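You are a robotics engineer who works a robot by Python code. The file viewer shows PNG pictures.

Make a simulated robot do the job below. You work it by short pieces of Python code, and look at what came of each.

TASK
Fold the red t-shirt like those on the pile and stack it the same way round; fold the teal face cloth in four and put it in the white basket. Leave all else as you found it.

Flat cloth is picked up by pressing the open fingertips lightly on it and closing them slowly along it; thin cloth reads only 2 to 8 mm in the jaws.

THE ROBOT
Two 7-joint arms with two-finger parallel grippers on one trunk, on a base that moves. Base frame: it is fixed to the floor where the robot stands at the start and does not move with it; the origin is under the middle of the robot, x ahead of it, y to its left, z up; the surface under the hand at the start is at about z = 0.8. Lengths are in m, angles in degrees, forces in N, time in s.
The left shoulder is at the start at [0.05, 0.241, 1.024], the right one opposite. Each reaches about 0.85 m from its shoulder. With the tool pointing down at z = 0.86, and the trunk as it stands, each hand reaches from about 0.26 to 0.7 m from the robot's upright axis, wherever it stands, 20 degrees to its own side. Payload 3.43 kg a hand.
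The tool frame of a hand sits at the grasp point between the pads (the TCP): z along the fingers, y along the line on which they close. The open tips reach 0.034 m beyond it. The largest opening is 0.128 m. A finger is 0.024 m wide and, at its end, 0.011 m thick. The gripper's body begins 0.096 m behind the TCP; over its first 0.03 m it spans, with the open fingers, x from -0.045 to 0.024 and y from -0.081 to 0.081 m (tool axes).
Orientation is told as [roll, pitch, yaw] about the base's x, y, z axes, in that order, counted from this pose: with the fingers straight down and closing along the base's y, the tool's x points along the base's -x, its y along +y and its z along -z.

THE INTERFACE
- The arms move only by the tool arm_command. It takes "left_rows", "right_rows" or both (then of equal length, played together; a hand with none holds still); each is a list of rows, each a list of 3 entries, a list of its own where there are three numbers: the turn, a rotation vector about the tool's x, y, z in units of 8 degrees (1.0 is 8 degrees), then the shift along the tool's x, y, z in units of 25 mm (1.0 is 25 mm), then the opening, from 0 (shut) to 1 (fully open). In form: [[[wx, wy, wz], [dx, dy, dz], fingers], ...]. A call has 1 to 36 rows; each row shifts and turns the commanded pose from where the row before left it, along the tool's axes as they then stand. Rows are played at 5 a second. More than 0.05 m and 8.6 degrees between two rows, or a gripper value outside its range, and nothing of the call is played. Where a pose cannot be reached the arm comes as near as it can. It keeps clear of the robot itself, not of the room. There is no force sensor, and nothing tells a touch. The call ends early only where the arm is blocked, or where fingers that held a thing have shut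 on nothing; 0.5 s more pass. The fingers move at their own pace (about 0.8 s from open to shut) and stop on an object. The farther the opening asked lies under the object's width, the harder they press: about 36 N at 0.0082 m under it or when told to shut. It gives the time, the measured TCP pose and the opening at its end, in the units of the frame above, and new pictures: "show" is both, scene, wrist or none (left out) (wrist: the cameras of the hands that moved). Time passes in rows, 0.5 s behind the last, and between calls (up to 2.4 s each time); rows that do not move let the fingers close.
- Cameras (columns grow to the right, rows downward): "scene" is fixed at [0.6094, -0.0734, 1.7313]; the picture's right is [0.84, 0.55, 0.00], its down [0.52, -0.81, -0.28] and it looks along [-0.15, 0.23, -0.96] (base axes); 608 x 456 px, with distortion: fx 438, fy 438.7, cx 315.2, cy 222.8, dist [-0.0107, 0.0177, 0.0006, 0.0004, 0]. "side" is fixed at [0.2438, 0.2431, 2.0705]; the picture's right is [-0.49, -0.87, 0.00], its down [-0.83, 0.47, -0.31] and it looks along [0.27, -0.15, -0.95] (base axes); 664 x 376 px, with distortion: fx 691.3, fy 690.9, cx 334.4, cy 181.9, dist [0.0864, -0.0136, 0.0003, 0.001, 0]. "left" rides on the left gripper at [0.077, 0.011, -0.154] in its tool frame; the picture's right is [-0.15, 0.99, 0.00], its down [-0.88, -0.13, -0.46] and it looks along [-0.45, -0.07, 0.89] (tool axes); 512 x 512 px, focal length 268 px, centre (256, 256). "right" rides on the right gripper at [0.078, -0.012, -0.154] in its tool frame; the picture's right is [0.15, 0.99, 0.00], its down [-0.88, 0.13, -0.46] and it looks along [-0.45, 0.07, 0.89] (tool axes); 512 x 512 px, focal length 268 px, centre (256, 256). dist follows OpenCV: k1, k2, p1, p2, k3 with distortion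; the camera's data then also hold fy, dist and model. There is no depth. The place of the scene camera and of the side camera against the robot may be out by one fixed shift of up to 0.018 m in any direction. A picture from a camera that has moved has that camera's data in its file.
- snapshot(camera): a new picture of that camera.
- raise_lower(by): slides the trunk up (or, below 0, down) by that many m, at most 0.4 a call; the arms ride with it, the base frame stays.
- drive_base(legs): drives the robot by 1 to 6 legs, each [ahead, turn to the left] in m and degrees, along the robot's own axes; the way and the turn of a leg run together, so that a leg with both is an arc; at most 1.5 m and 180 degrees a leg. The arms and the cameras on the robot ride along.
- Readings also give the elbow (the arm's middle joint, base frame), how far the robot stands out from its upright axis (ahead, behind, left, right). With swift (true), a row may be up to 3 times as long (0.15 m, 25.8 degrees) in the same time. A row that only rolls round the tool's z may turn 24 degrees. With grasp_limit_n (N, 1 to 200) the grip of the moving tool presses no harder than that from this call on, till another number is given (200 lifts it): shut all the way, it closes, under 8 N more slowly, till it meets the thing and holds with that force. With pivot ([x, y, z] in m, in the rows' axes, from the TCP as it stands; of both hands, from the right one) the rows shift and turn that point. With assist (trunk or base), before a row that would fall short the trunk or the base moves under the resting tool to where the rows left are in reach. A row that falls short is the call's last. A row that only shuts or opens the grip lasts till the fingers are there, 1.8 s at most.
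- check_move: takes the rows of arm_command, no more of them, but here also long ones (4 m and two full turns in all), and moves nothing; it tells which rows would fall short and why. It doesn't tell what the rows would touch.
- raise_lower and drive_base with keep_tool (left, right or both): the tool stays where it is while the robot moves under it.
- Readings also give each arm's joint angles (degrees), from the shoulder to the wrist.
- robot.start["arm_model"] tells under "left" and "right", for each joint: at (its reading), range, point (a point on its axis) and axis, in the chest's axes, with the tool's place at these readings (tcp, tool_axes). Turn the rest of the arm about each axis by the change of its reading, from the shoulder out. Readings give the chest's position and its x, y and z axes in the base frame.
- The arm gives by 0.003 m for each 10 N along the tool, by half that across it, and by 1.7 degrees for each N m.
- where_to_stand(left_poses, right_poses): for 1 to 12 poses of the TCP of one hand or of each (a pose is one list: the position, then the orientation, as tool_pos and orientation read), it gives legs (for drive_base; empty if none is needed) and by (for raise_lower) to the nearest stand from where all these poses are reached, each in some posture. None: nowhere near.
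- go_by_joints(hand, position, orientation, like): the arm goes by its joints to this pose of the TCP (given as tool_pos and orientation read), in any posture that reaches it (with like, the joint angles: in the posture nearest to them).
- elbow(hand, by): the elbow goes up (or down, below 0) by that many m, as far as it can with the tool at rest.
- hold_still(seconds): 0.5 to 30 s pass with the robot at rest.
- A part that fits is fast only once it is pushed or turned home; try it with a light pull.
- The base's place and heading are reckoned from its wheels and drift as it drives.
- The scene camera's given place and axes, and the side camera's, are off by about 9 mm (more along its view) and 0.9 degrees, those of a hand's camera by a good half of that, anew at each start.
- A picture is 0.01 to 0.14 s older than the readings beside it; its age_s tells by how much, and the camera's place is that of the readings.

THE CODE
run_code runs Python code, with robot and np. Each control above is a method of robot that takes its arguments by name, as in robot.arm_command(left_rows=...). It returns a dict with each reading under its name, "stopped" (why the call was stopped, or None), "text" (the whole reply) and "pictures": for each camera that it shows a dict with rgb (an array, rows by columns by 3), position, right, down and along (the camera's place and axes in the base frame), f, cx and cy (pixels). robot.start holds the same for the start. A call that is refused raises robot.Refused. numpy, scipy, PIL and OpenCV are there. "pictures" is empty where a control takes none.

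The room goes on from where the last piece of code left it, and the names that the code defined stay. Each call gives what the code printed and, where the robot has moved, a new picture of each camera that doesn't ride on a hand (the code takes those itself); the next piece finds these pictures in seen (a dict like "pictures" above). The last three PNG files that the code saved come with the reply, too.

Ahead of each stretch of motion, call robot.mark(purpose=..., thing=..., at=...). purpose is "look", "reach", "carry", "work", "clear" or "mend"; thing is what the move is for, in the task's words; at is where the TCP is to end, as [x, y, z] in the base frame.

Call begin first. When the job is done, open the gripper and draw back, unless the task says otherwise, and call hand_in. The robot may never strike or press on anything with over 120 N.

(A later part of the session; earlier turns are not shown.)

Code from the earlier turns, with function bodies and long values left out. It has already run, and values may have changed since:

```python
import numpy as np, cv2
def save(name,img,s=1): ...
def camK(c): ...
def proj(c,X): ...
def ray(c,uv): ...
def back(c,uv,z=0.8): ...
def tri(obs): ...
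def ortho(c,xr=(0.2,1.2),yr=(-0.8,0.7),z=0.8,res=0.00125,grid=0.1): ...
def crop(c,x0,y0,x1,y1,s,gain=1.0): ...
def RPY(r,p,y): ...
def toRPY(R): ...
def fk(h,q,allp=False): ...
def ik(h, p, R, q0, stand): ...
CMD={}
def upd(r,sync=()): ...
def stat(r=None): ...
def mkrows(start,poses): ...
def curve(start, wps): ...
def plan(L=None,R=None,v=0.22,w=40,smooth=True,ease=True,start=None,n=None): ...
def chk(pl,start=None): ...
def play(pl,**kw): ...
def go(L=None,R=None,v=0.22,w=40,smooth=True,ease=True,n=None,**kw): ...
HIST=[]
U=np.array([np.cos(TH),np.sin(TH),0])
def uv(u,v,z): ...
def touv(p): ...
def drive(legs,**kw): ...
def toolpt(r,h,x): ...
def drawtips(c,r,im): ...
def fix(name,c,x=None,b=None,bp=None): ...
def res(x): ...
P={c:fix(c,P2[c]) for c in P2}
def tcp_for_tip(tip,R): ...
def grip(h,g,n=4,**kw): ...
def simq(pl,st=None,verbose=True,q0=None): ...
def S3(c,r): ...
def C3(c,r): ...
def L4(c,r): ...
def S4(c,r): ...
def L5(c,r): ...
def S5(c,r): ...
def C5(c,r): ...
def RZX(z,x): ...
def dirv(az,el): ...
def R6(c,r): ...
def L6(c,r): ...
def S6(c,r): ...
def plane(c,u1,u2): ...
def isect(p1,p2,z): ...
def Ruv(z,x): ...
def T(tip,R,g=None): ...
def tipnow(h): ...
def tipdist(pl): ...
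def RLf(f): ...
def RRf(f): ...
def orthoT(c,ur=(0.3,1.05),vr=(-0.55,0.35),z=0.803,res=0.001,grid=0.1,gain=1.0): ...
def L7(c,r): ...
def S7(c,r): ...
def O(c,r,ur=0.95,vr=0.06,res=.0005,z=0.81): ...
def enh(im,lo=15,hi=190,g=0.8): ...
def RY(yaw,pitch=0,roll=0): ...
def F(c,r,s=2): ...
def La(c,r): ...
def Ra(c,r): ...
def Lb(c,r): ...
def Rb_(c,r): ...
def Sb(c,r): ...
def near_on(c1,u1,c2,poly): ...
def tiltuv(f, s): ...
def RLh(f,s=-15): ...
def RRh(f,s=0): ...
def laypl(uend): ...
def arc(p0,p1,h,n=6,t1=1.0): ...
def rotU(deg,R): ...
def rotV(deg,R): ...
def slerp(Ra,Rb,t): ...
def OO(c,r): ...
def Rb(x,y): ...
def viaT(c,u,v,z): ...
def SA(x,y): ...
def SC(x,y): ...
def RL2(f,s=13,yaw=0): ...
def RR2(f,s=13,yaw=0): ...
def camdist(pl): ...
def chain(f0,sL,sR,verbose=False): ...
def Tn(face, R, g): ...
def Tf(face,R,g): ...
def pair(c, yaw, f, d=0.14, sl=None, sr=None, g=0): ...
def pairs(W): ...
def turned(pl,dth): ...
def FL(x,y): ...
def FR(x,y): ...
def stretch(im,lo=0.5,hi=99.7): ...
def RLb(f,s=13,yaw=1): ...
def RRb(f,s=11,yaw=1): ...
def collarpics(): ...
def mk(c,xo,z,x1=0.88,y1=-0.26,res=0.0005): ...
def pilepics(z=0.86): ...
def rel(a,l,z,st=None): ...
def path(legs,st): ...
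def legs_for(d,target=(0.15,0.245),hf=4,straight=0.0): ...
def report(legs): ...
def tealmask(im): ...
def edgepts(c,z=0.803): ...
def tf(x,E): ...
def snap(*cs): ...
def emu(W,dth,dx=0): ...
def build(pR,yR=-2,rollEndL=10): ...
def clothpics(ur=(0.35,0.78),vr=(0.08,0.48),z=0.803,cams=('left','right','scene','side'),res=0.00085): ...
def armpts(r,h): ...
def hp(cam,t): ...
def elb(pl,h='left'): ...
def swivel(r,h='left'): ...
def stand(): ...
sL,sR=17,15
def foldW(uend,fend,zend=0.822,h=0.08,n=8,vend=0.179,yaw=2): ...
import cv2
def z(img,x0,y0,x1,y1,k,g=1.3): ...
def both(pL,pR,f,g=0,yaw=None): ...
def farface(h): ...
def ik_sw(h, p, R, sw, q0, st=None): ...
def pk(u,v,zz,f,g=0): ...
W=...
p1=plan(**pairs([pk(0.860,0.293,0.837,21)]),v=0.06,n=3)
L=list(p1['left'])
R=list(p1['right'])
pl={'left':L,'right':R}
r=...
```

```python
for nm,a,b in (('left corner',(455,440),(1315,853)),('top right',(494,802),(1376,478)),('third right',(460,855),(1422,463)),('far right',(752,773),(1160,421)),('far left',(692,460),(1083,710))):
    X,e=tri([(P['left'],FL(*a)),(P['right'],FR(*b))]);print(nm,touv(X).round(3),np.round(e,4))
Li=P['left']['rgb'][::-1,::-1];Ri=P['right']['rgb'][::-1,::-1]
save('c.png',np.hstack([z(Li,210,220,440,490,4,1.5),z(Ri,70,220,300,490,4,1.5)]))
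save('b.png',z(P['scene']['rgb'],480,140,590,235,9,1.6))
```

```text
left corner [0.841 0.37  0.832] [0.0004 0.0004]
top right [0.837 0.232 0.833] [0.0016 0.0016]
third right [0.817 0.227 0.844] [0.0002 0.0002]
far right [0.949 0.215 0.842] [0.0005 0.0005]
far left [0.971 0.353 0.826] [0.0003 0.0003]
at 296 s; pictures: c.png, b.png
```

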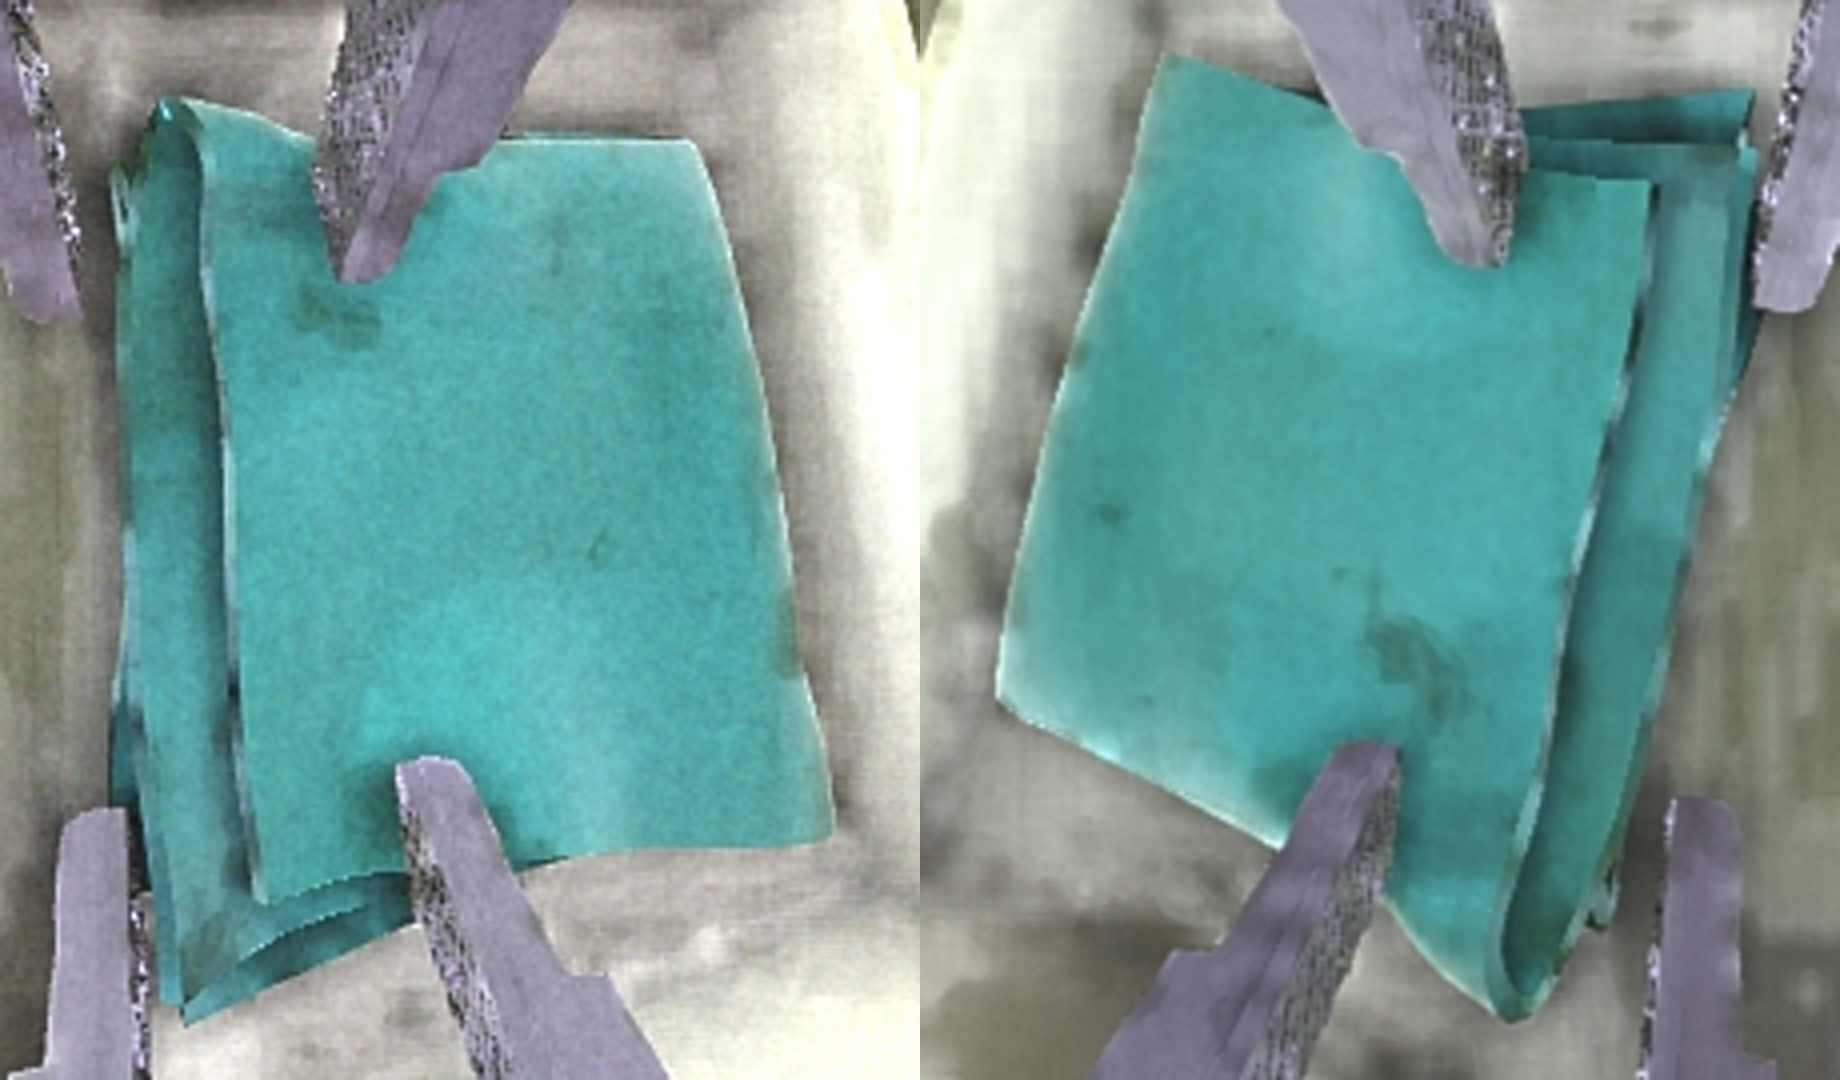

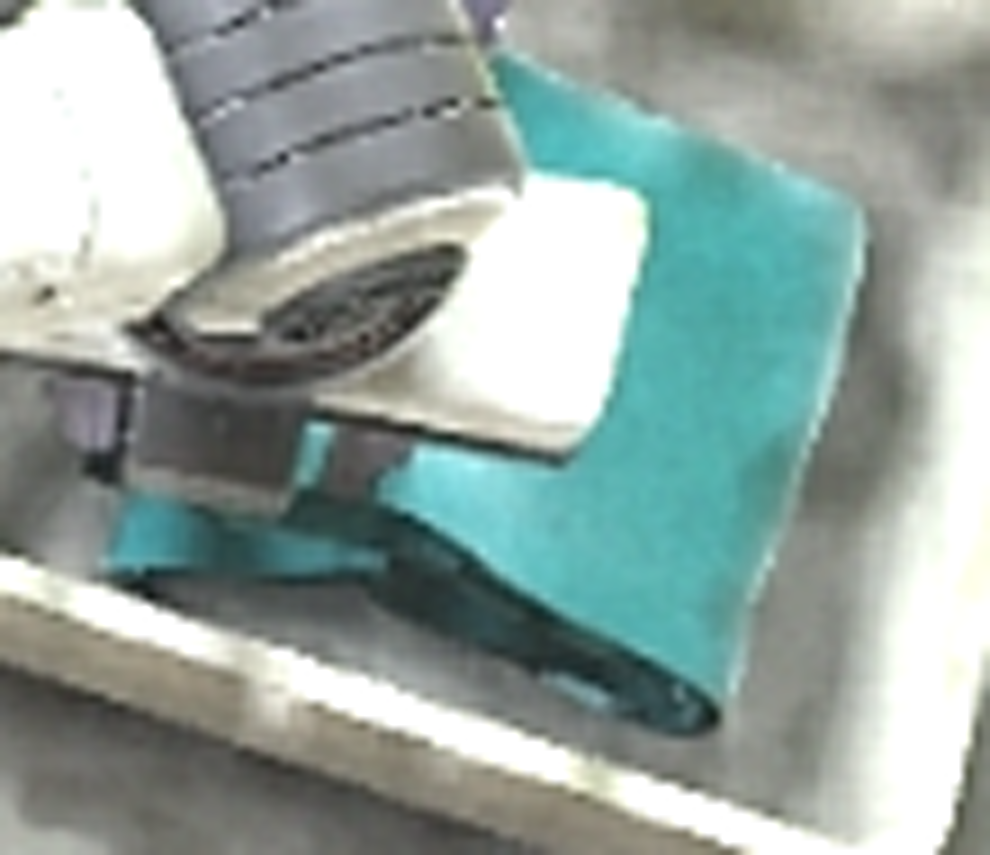

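```python
def up(h,d,du=0,g=None):
    p,R,g0=CMD[h];return (p+np.array([0,0,d])+U*du,R,g0 if g is None else g)
pl=plan(L=[up('left',0.02,-0.008),up('left',0.085,-0.022)],R=[up('right',0.02,-0.009),up('right',0.085,-0.022)],v=[0.06,0.14])
print(len(pl['left']),chk(pl),camdist(pl).min())
robot.mark(purpose='clear',thing='teal face cloth in the white basket',at=[float(x) for x in pl['left'][-1][0]])
if 'every row' in chk(pl):
    r=play(pl);stat(r);print(armpts(r,'left')[3].round(3),swivel(r))
    clothpics(ur=(0.72,1.06),vr=(0.12,0.46),res=0.0007,z=0.82)
    save('b.png',np.hstack([z(P['scene']['rgb'],440,60,608,260,4,1.2),z(P['side']['rgb'],0,100,200,300,4,1.2)]))
```

```text
6 every row is in reach 0.057
t 298.1 stopped None base [0.1042, 0.2471, 13.7] chest [0.108, 0.2483, 1.1984]
  left [0.7181 0.5165 0.9478] [-17.7  16.5  97.1] open 0.0445 cmd [0.7163 0.5155 0.9487] q [102.9, 19.7, -124.6, 61.1, -55.3, 47.9, -65.1]
  right [0.7424 0.3963 0.9499] [ 17.7  14.4 -73.3] open 0.0445 cmd [0.7405 0.3973 0.949 ] q [80.1, 7.4, -75.8, 53.9, -107.0, 71.8, -46.0]
[0.491 0.559 1.254] (32.1, 0.138)
at 298 s; pictures: scene, side, a.png, c.png, b.png
```

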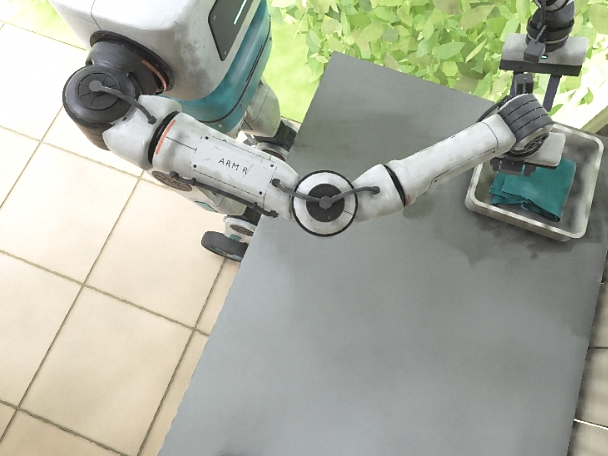

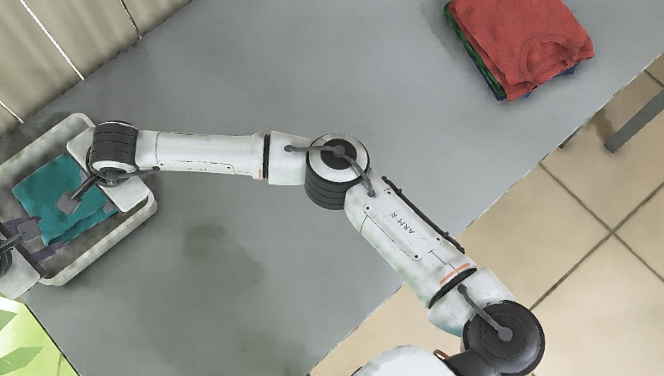

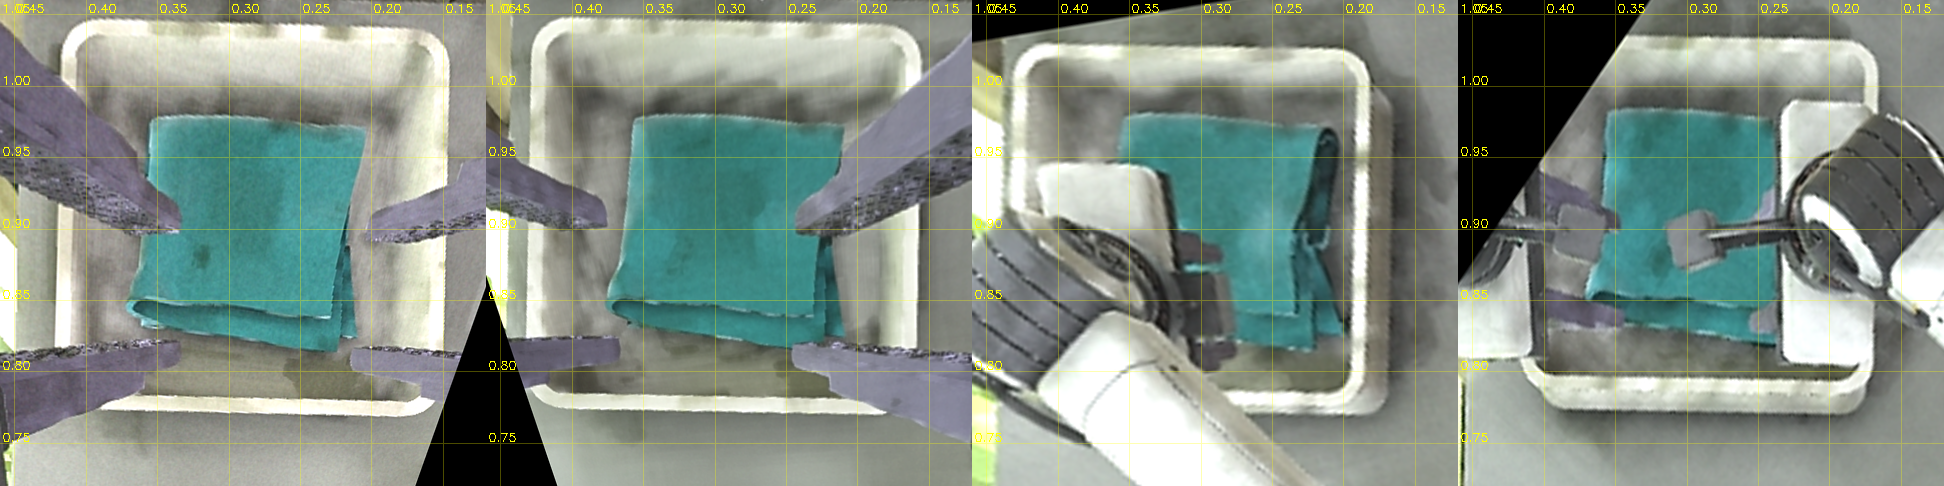

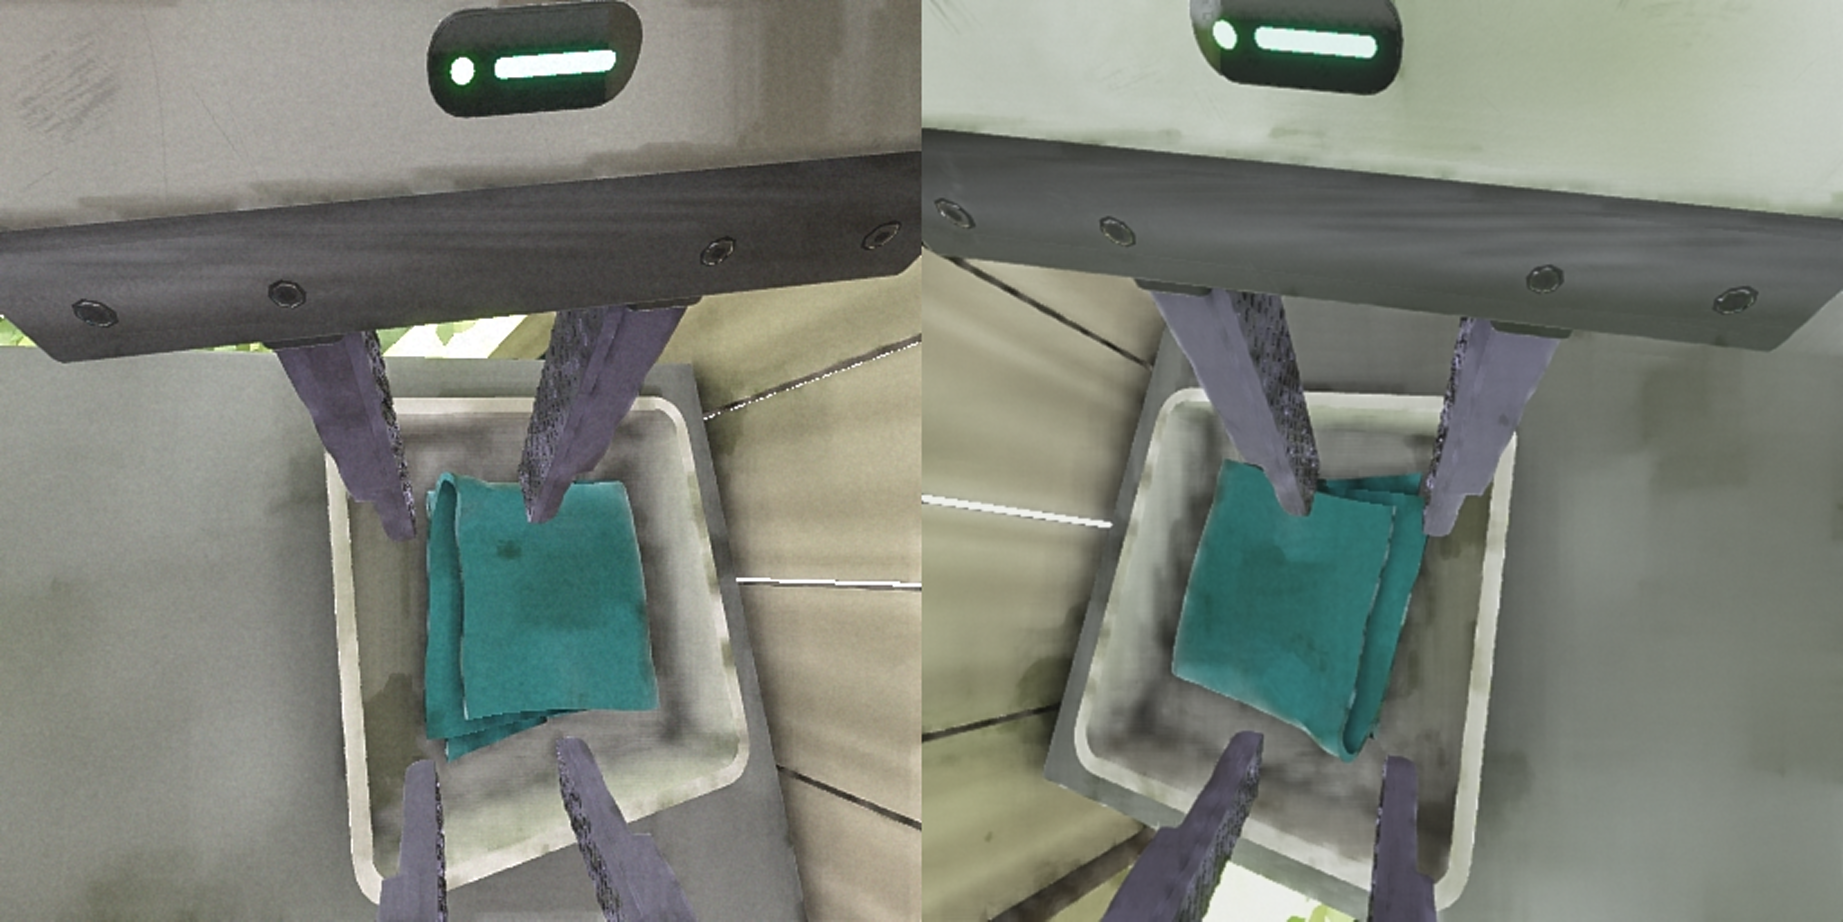

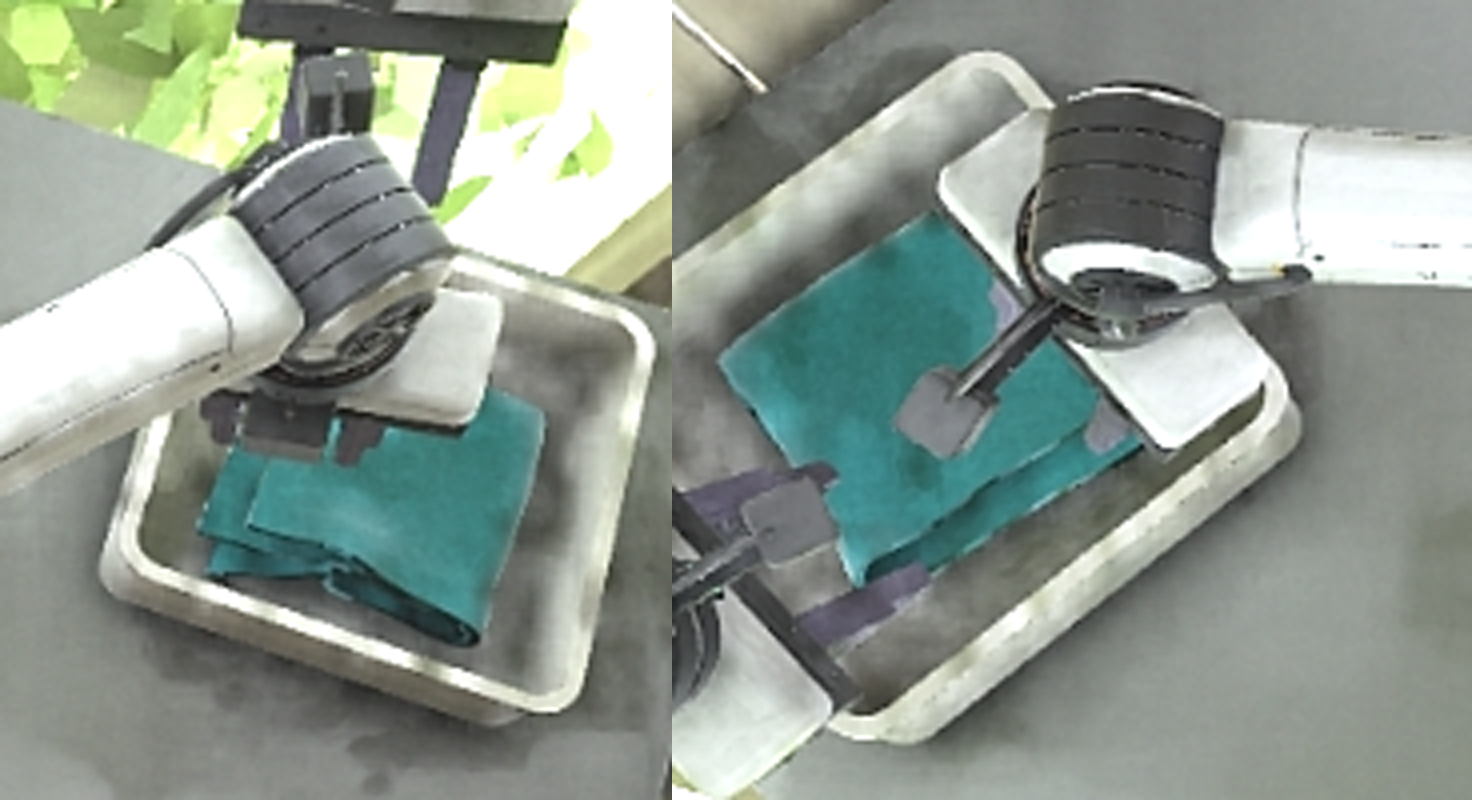

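```python
ims=[]
for i in range(6):
    ims.append(robot.snapshot(camera='scene')['pictures']['scene']['rgb'].astype(float))
m=np.mean(ims,0)
a=m[165:230,485:570];a=np.clip((a-10)/(170-10),0,1)**0.65*255
save('b.png',cv2.resize(a.astype(np.uint8),None,fx=14,fy=14,interpolation=cv2.INTER_LANCZOS4))
Li=P['left']['rgb'][::-1,::-1];Ri=P['right']['rgb'][::-1,::-1]
save('c.png',np.hstack([z(Li,220,350,380,440,6,1.6),z(Ri,150,230,300,320,6,1.6)]))
```

```text
at 298 s; pictures: b.png, c.png
```

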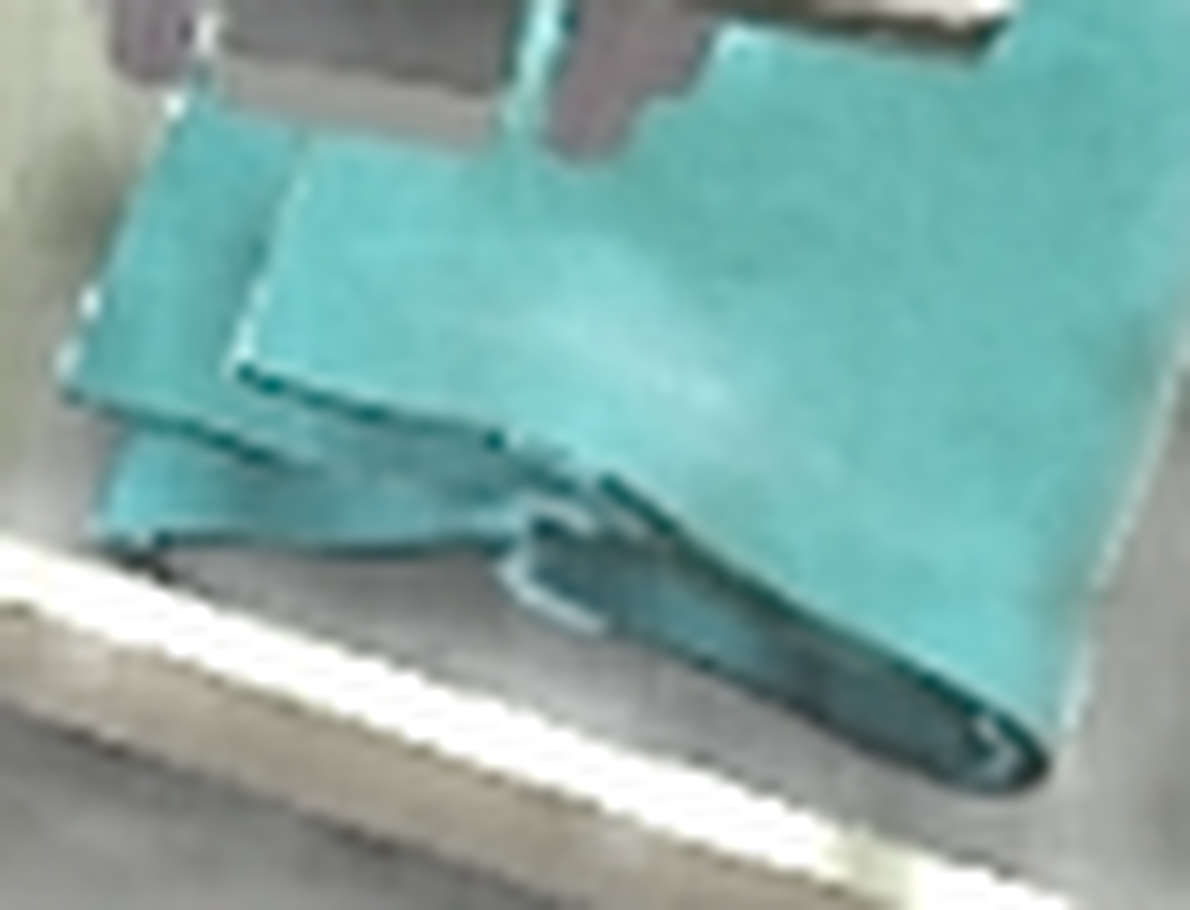

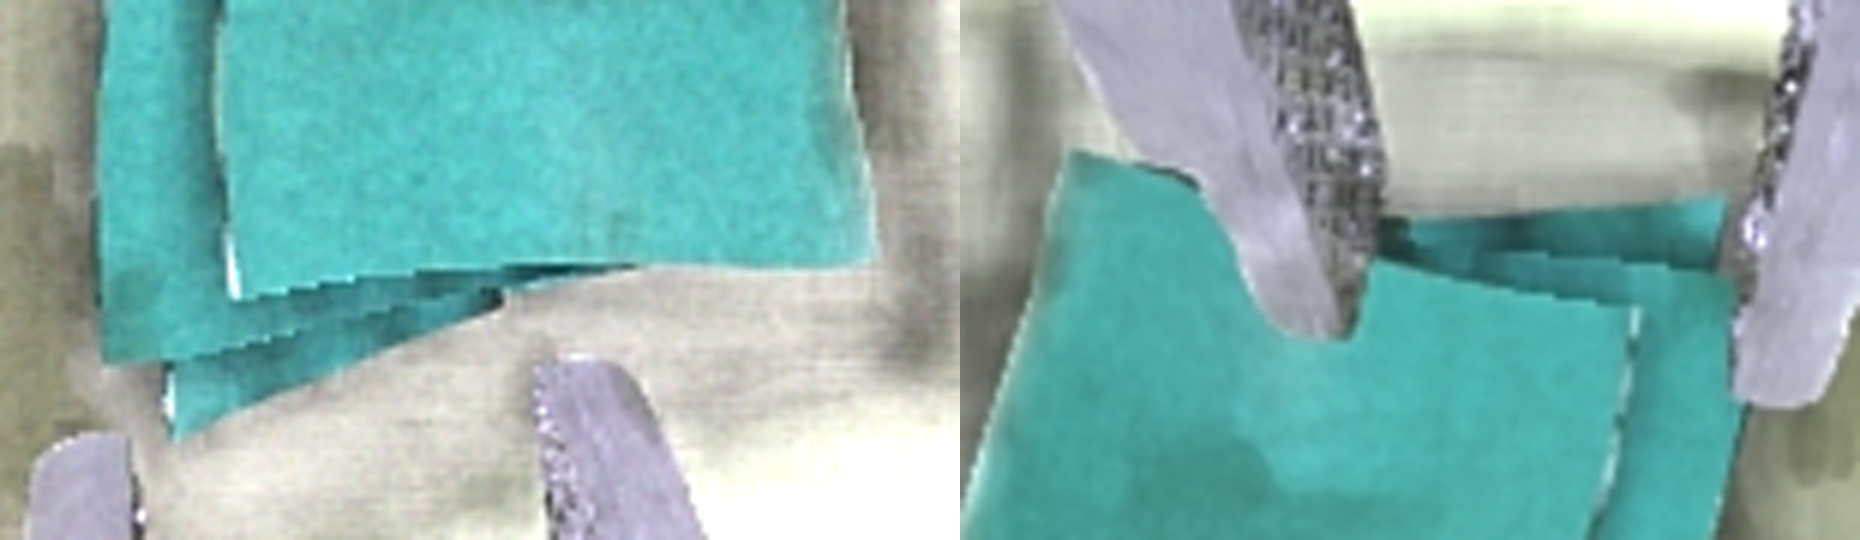

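```python
def hs(t,cam='scene'):
    return [raw for c,raw,r in HIST if c==cam and abs(r['time']-t)<0.05][-1]
def zz(im,cx,cy,w=60,h=45,k=10,lo=10,hi=170,g=0.65):
    a=im[cy-h//2:cy-h//2+h,cx-w//2:cx-w//2+w].astype(float);a=np.clip((a-lo)/(hi-lo),0,1)**g*255
    return cv2.resize(a.astype(np.uint8),None,fx=k,fy=k,interpolation=cv2.INTER_LANCZOS4)
r1=[zz(hs(280.8)['rgb'],338,190,76,45,8),zz(hs(282.1)['rgb'],338,190,76,45,8),zz(hs(285.0)['rgb'],342,190,76,45,8)]
r2=[zz(hs(288.7)['rgb'],560,185,76,45,8),zz(hs(294.0)['rgb'],535,205,76,45,8),zz(hs(296.4)['rgb'],528,205,76,45,8)]
save('b.png',np.vstack([np.hstack(r1),np.hstack(r2)]))
a=hs(288.7,'left')['rgb'][::-1,::-1];b=hs(288.7,'right')['rgb'][::-1,::-1]
c=hs(285.0,'left')['rgb'][::-1,::-1];d=hs(285.0,'right')['rgb'][::-1,::-1]
save('c.png',np.vstack([np.hstack([zz(c,270,410,150,120,6,hi=200),zz(d,250,300,150,120,6,hi=200)]),np.hstack([zz(a,260,410,150,120,6,hi=200),zz(b,270,300,150,120,6,hi=200)])]))
```

```text
at 298 s; pictures: b.png, c.png
```

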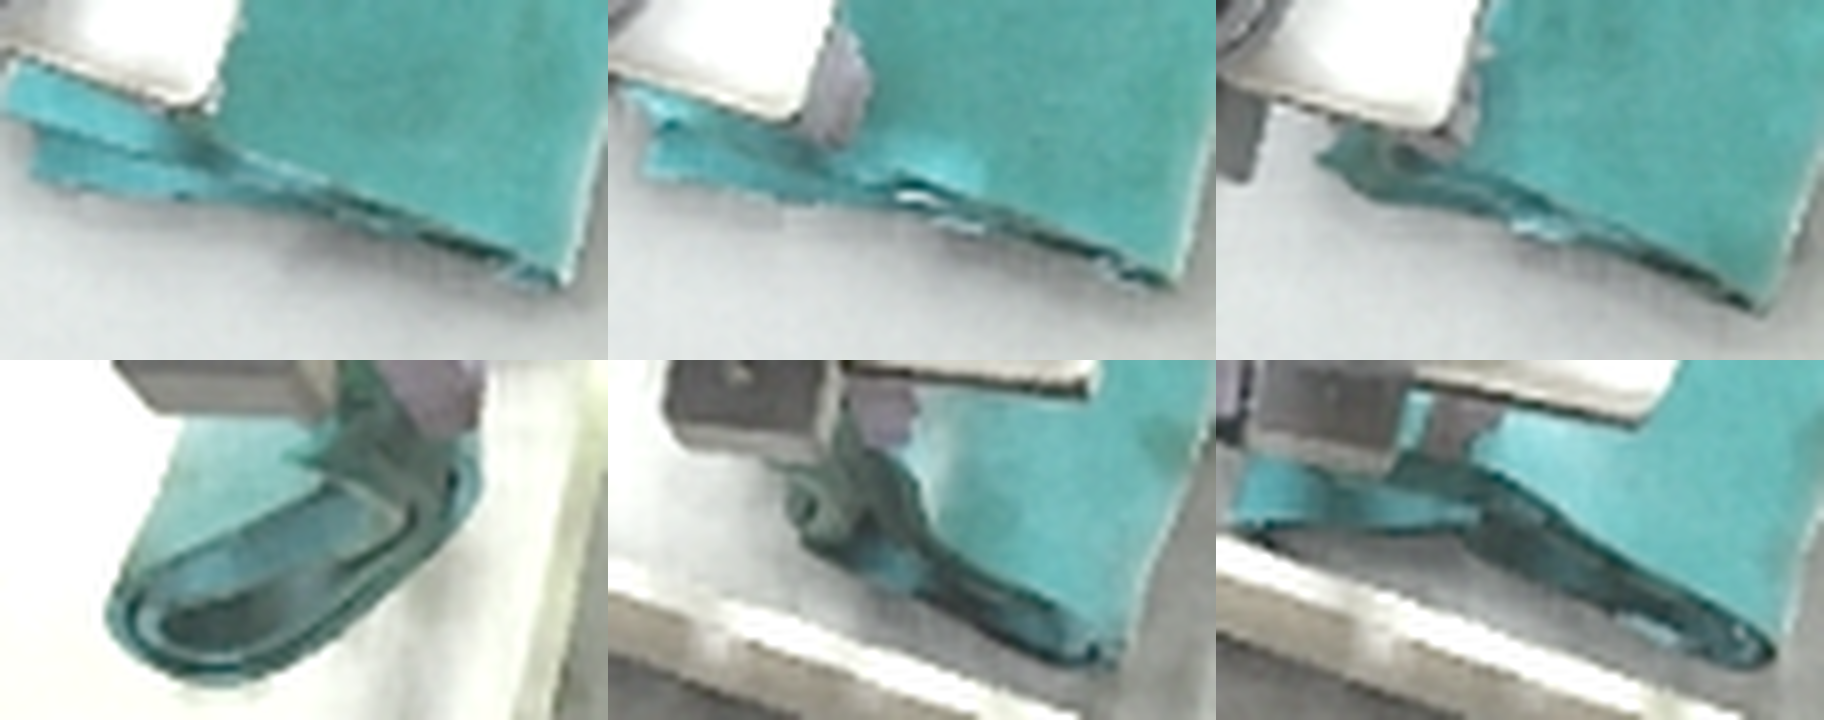

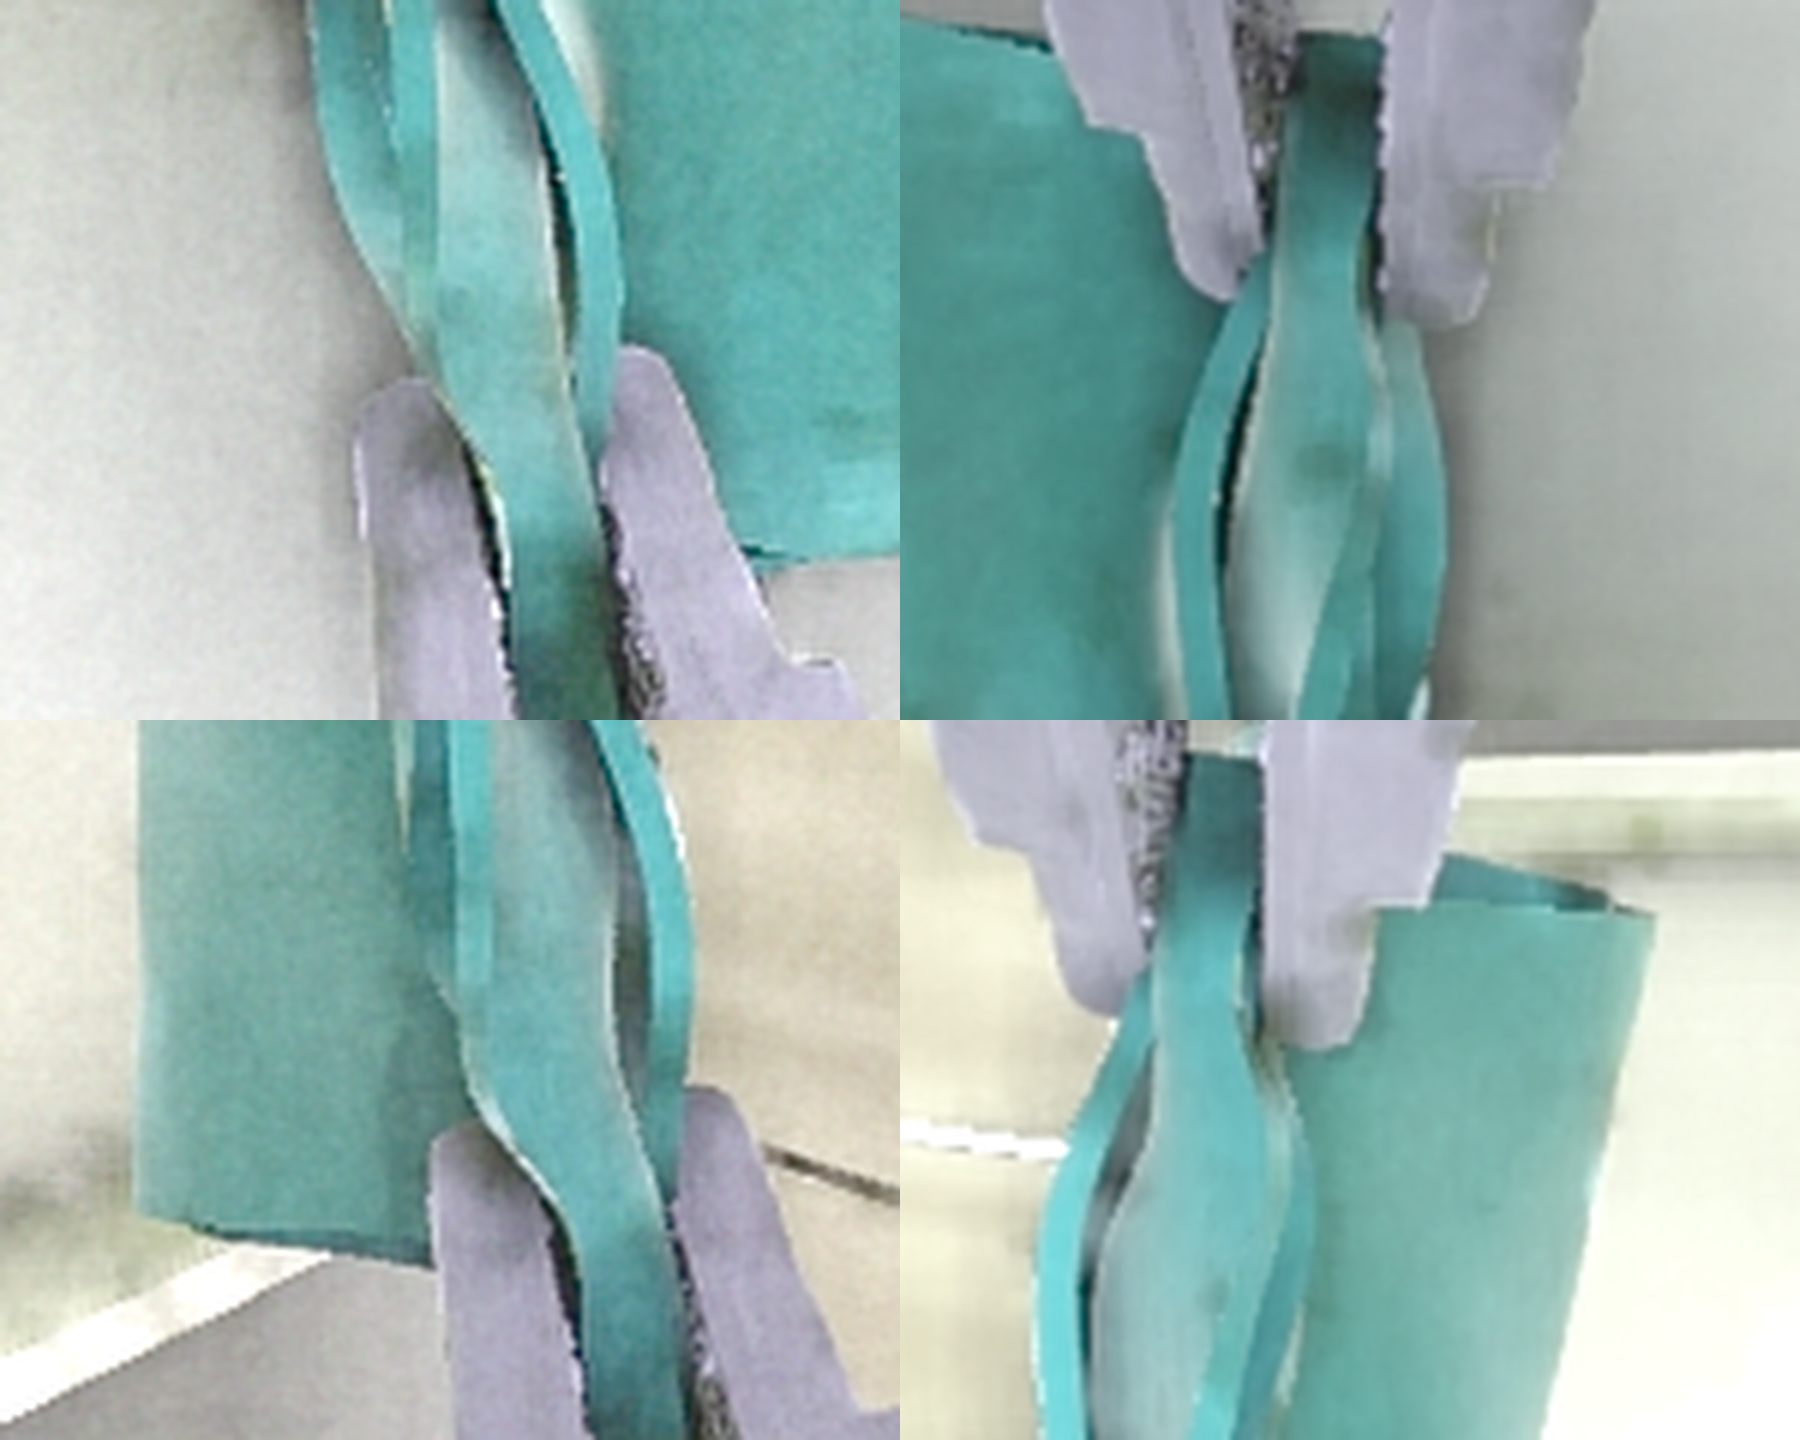

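```python
WL=[T(uv(0.68,0.32,0.99),RL2(15,15),1.0)]
WR=[T(uv(0.75,0.04,0.955),RR2(20,22),1.0)]
pl=plan(L=WL,R=WR,v=0.2)
print(len(pl['left']),chk(pl),camdist(pl).min())
for w in pl['left'][::2]:
    q,e,el,wr=ik_sw('left',w[0],w[1],25,np.array([100,15,-110,60,-60,50,-60.]));print(round(e),el.round(3))
robot.mark(purpose='clear',thing='teal face cloth in the white basket',at=[float(x) for x in WL[0][0]])
if 'every row' in chk(pl):
    r=play(pl);stat(r);print(armpts(r,'left')[3].round(3),swivel(r))
    clothpics(ur=(0.72,1.06),vr=(0.12,0.46),res=0.0007,z=0.82)
    print(proj(P['right'],uv(0.885,0.22,0.82)),proj(P['left'],uv(0.885,0.22,0.82)))
```

```text
7 every row is in reach 0.073
0 [0.486 0.576 1.247]
0 [0.469 0.6   1.275]
0 [0.452 0.616 1.298]
0 [0.439 0.625 1.314]
t 300.0 stopped None base [0.1042, 0.2471, 13.7] chest [0.1079, 0.2484, 1.2004]
  left [0.5902 0.4636 1.0216] [-15.5  14.6  98.1] open 0.1277 cmd [0.5877 0.4623 1.0217] q [123.9, 29.6, -127.8, 100.2, -66.4, 47.2, -36.2]
  right [0.7187 0.1808 0.9867] [ 21.4  20.7 -70.1] open 0.1277 cmd [0.7171 0.1816 0.9846] q [72.9, 49.7, -67.0, 91.6, -95.9, 70.8, -54.1]
[0.435 0.608 1.345] (34.0, 0.221)
[329.81376477 107.35467011] [149.67460086 162.02026983]
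at 300 s; pictures: scene, side, a.png, c.png
```

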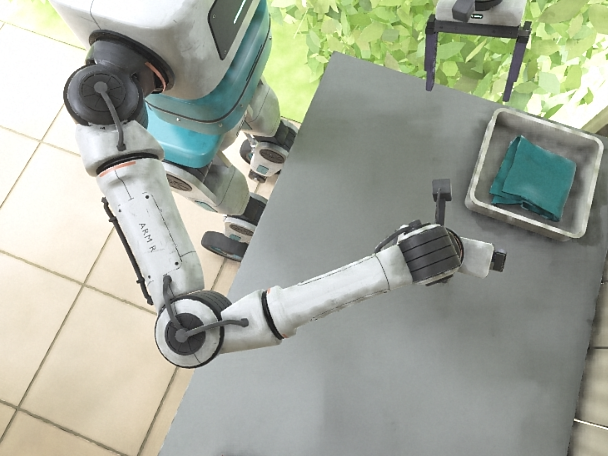

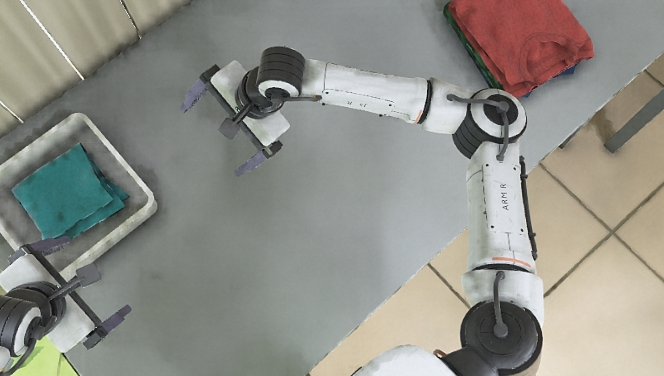

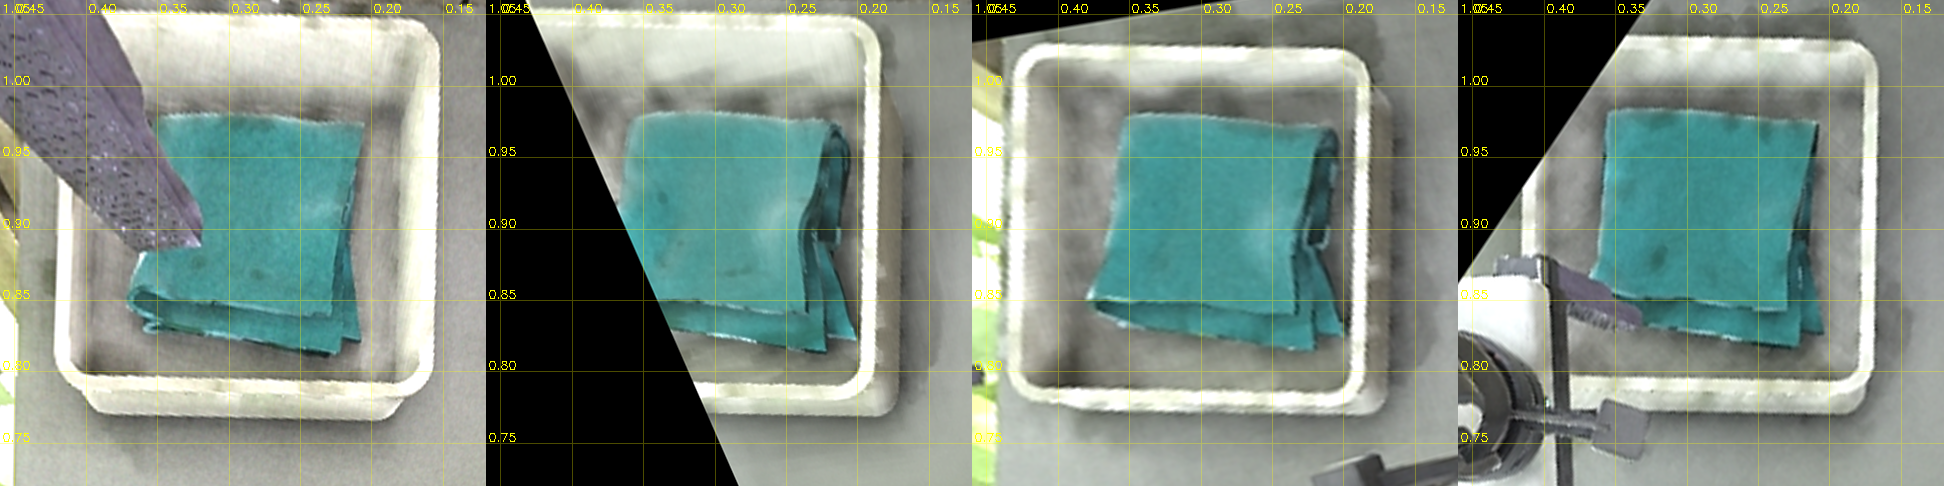

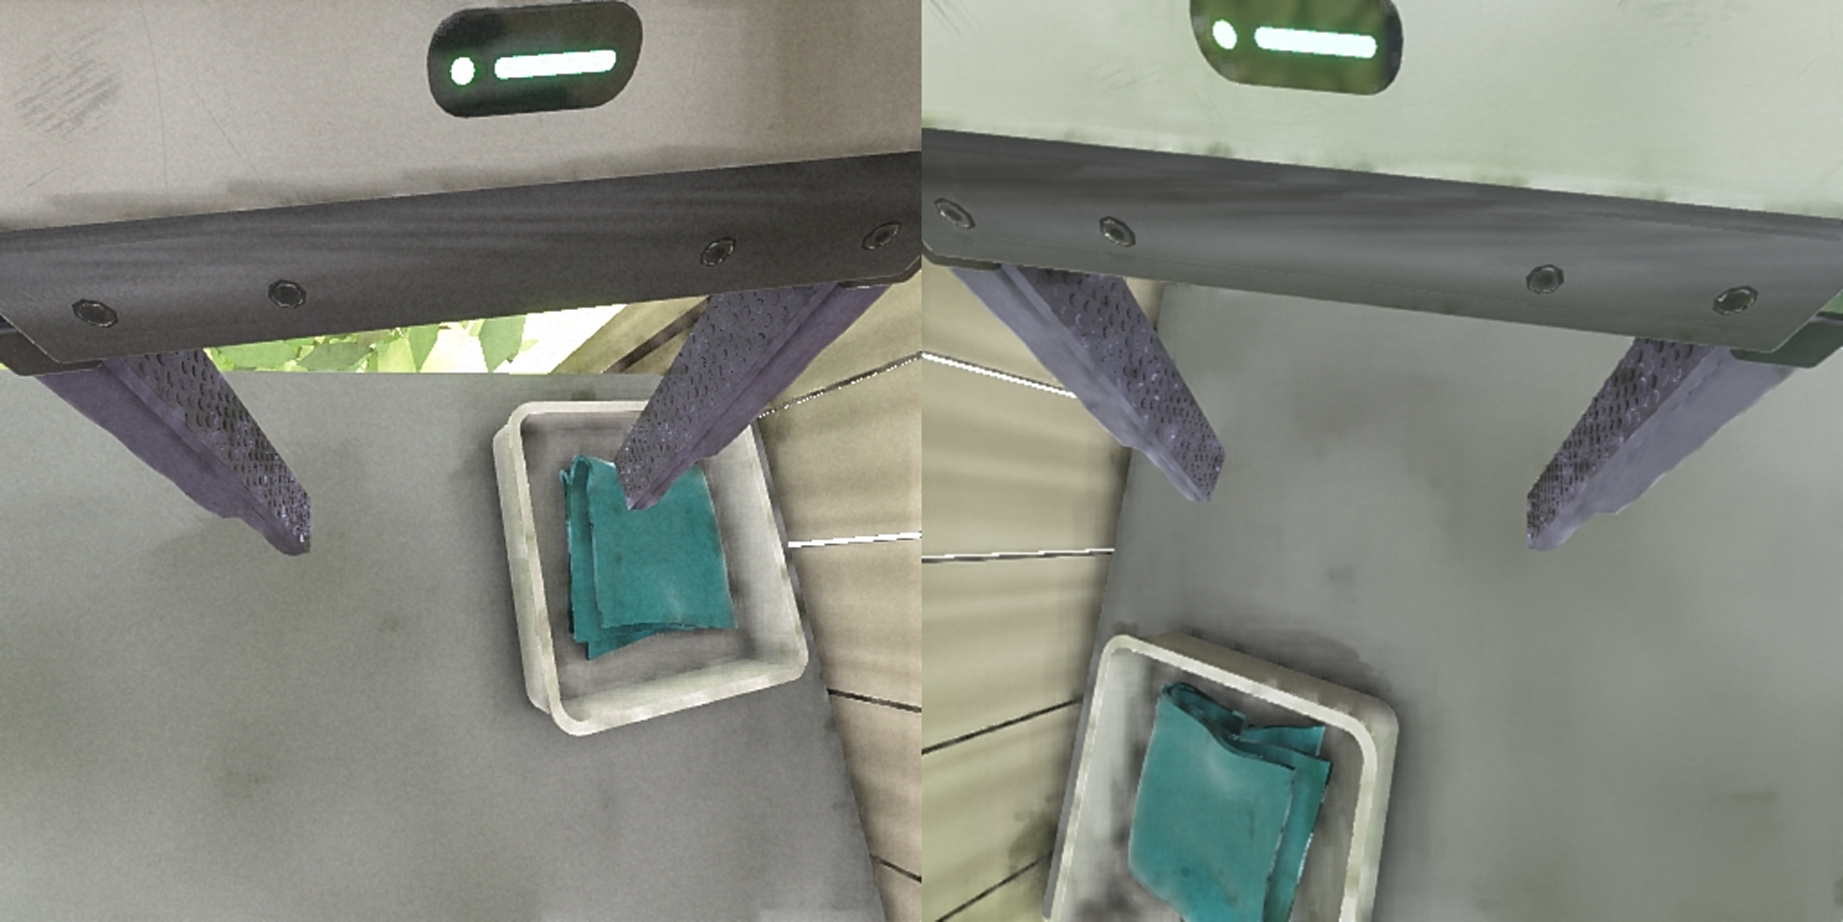

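```python
def avg(c,n=8): return np.mean([robot.snapshot(camera=c)['pictures'][c]['rgb'].astype(float) for i in range(n)],0)
mr=avg('right');ml=avg('left');ms=avg('side');mc=avg('scene')
save('a.png',zz(mr,332,108,120,70,15,lo=15,hi=160,g=0.75))
save('b.png',np.hstack([zz(ml,150,190,120,130,7,lo=15,hi=170,g=0.75),zz(ms,100,180,80,91,10,lo=15,hi=170,g=0.75)]))
save('c.png',zz(ms,520,55,170,110,8,lo=0,hi=230,g=0.9))
```

```text
at 300 s; pictures: a.png, b.png, c.png
```

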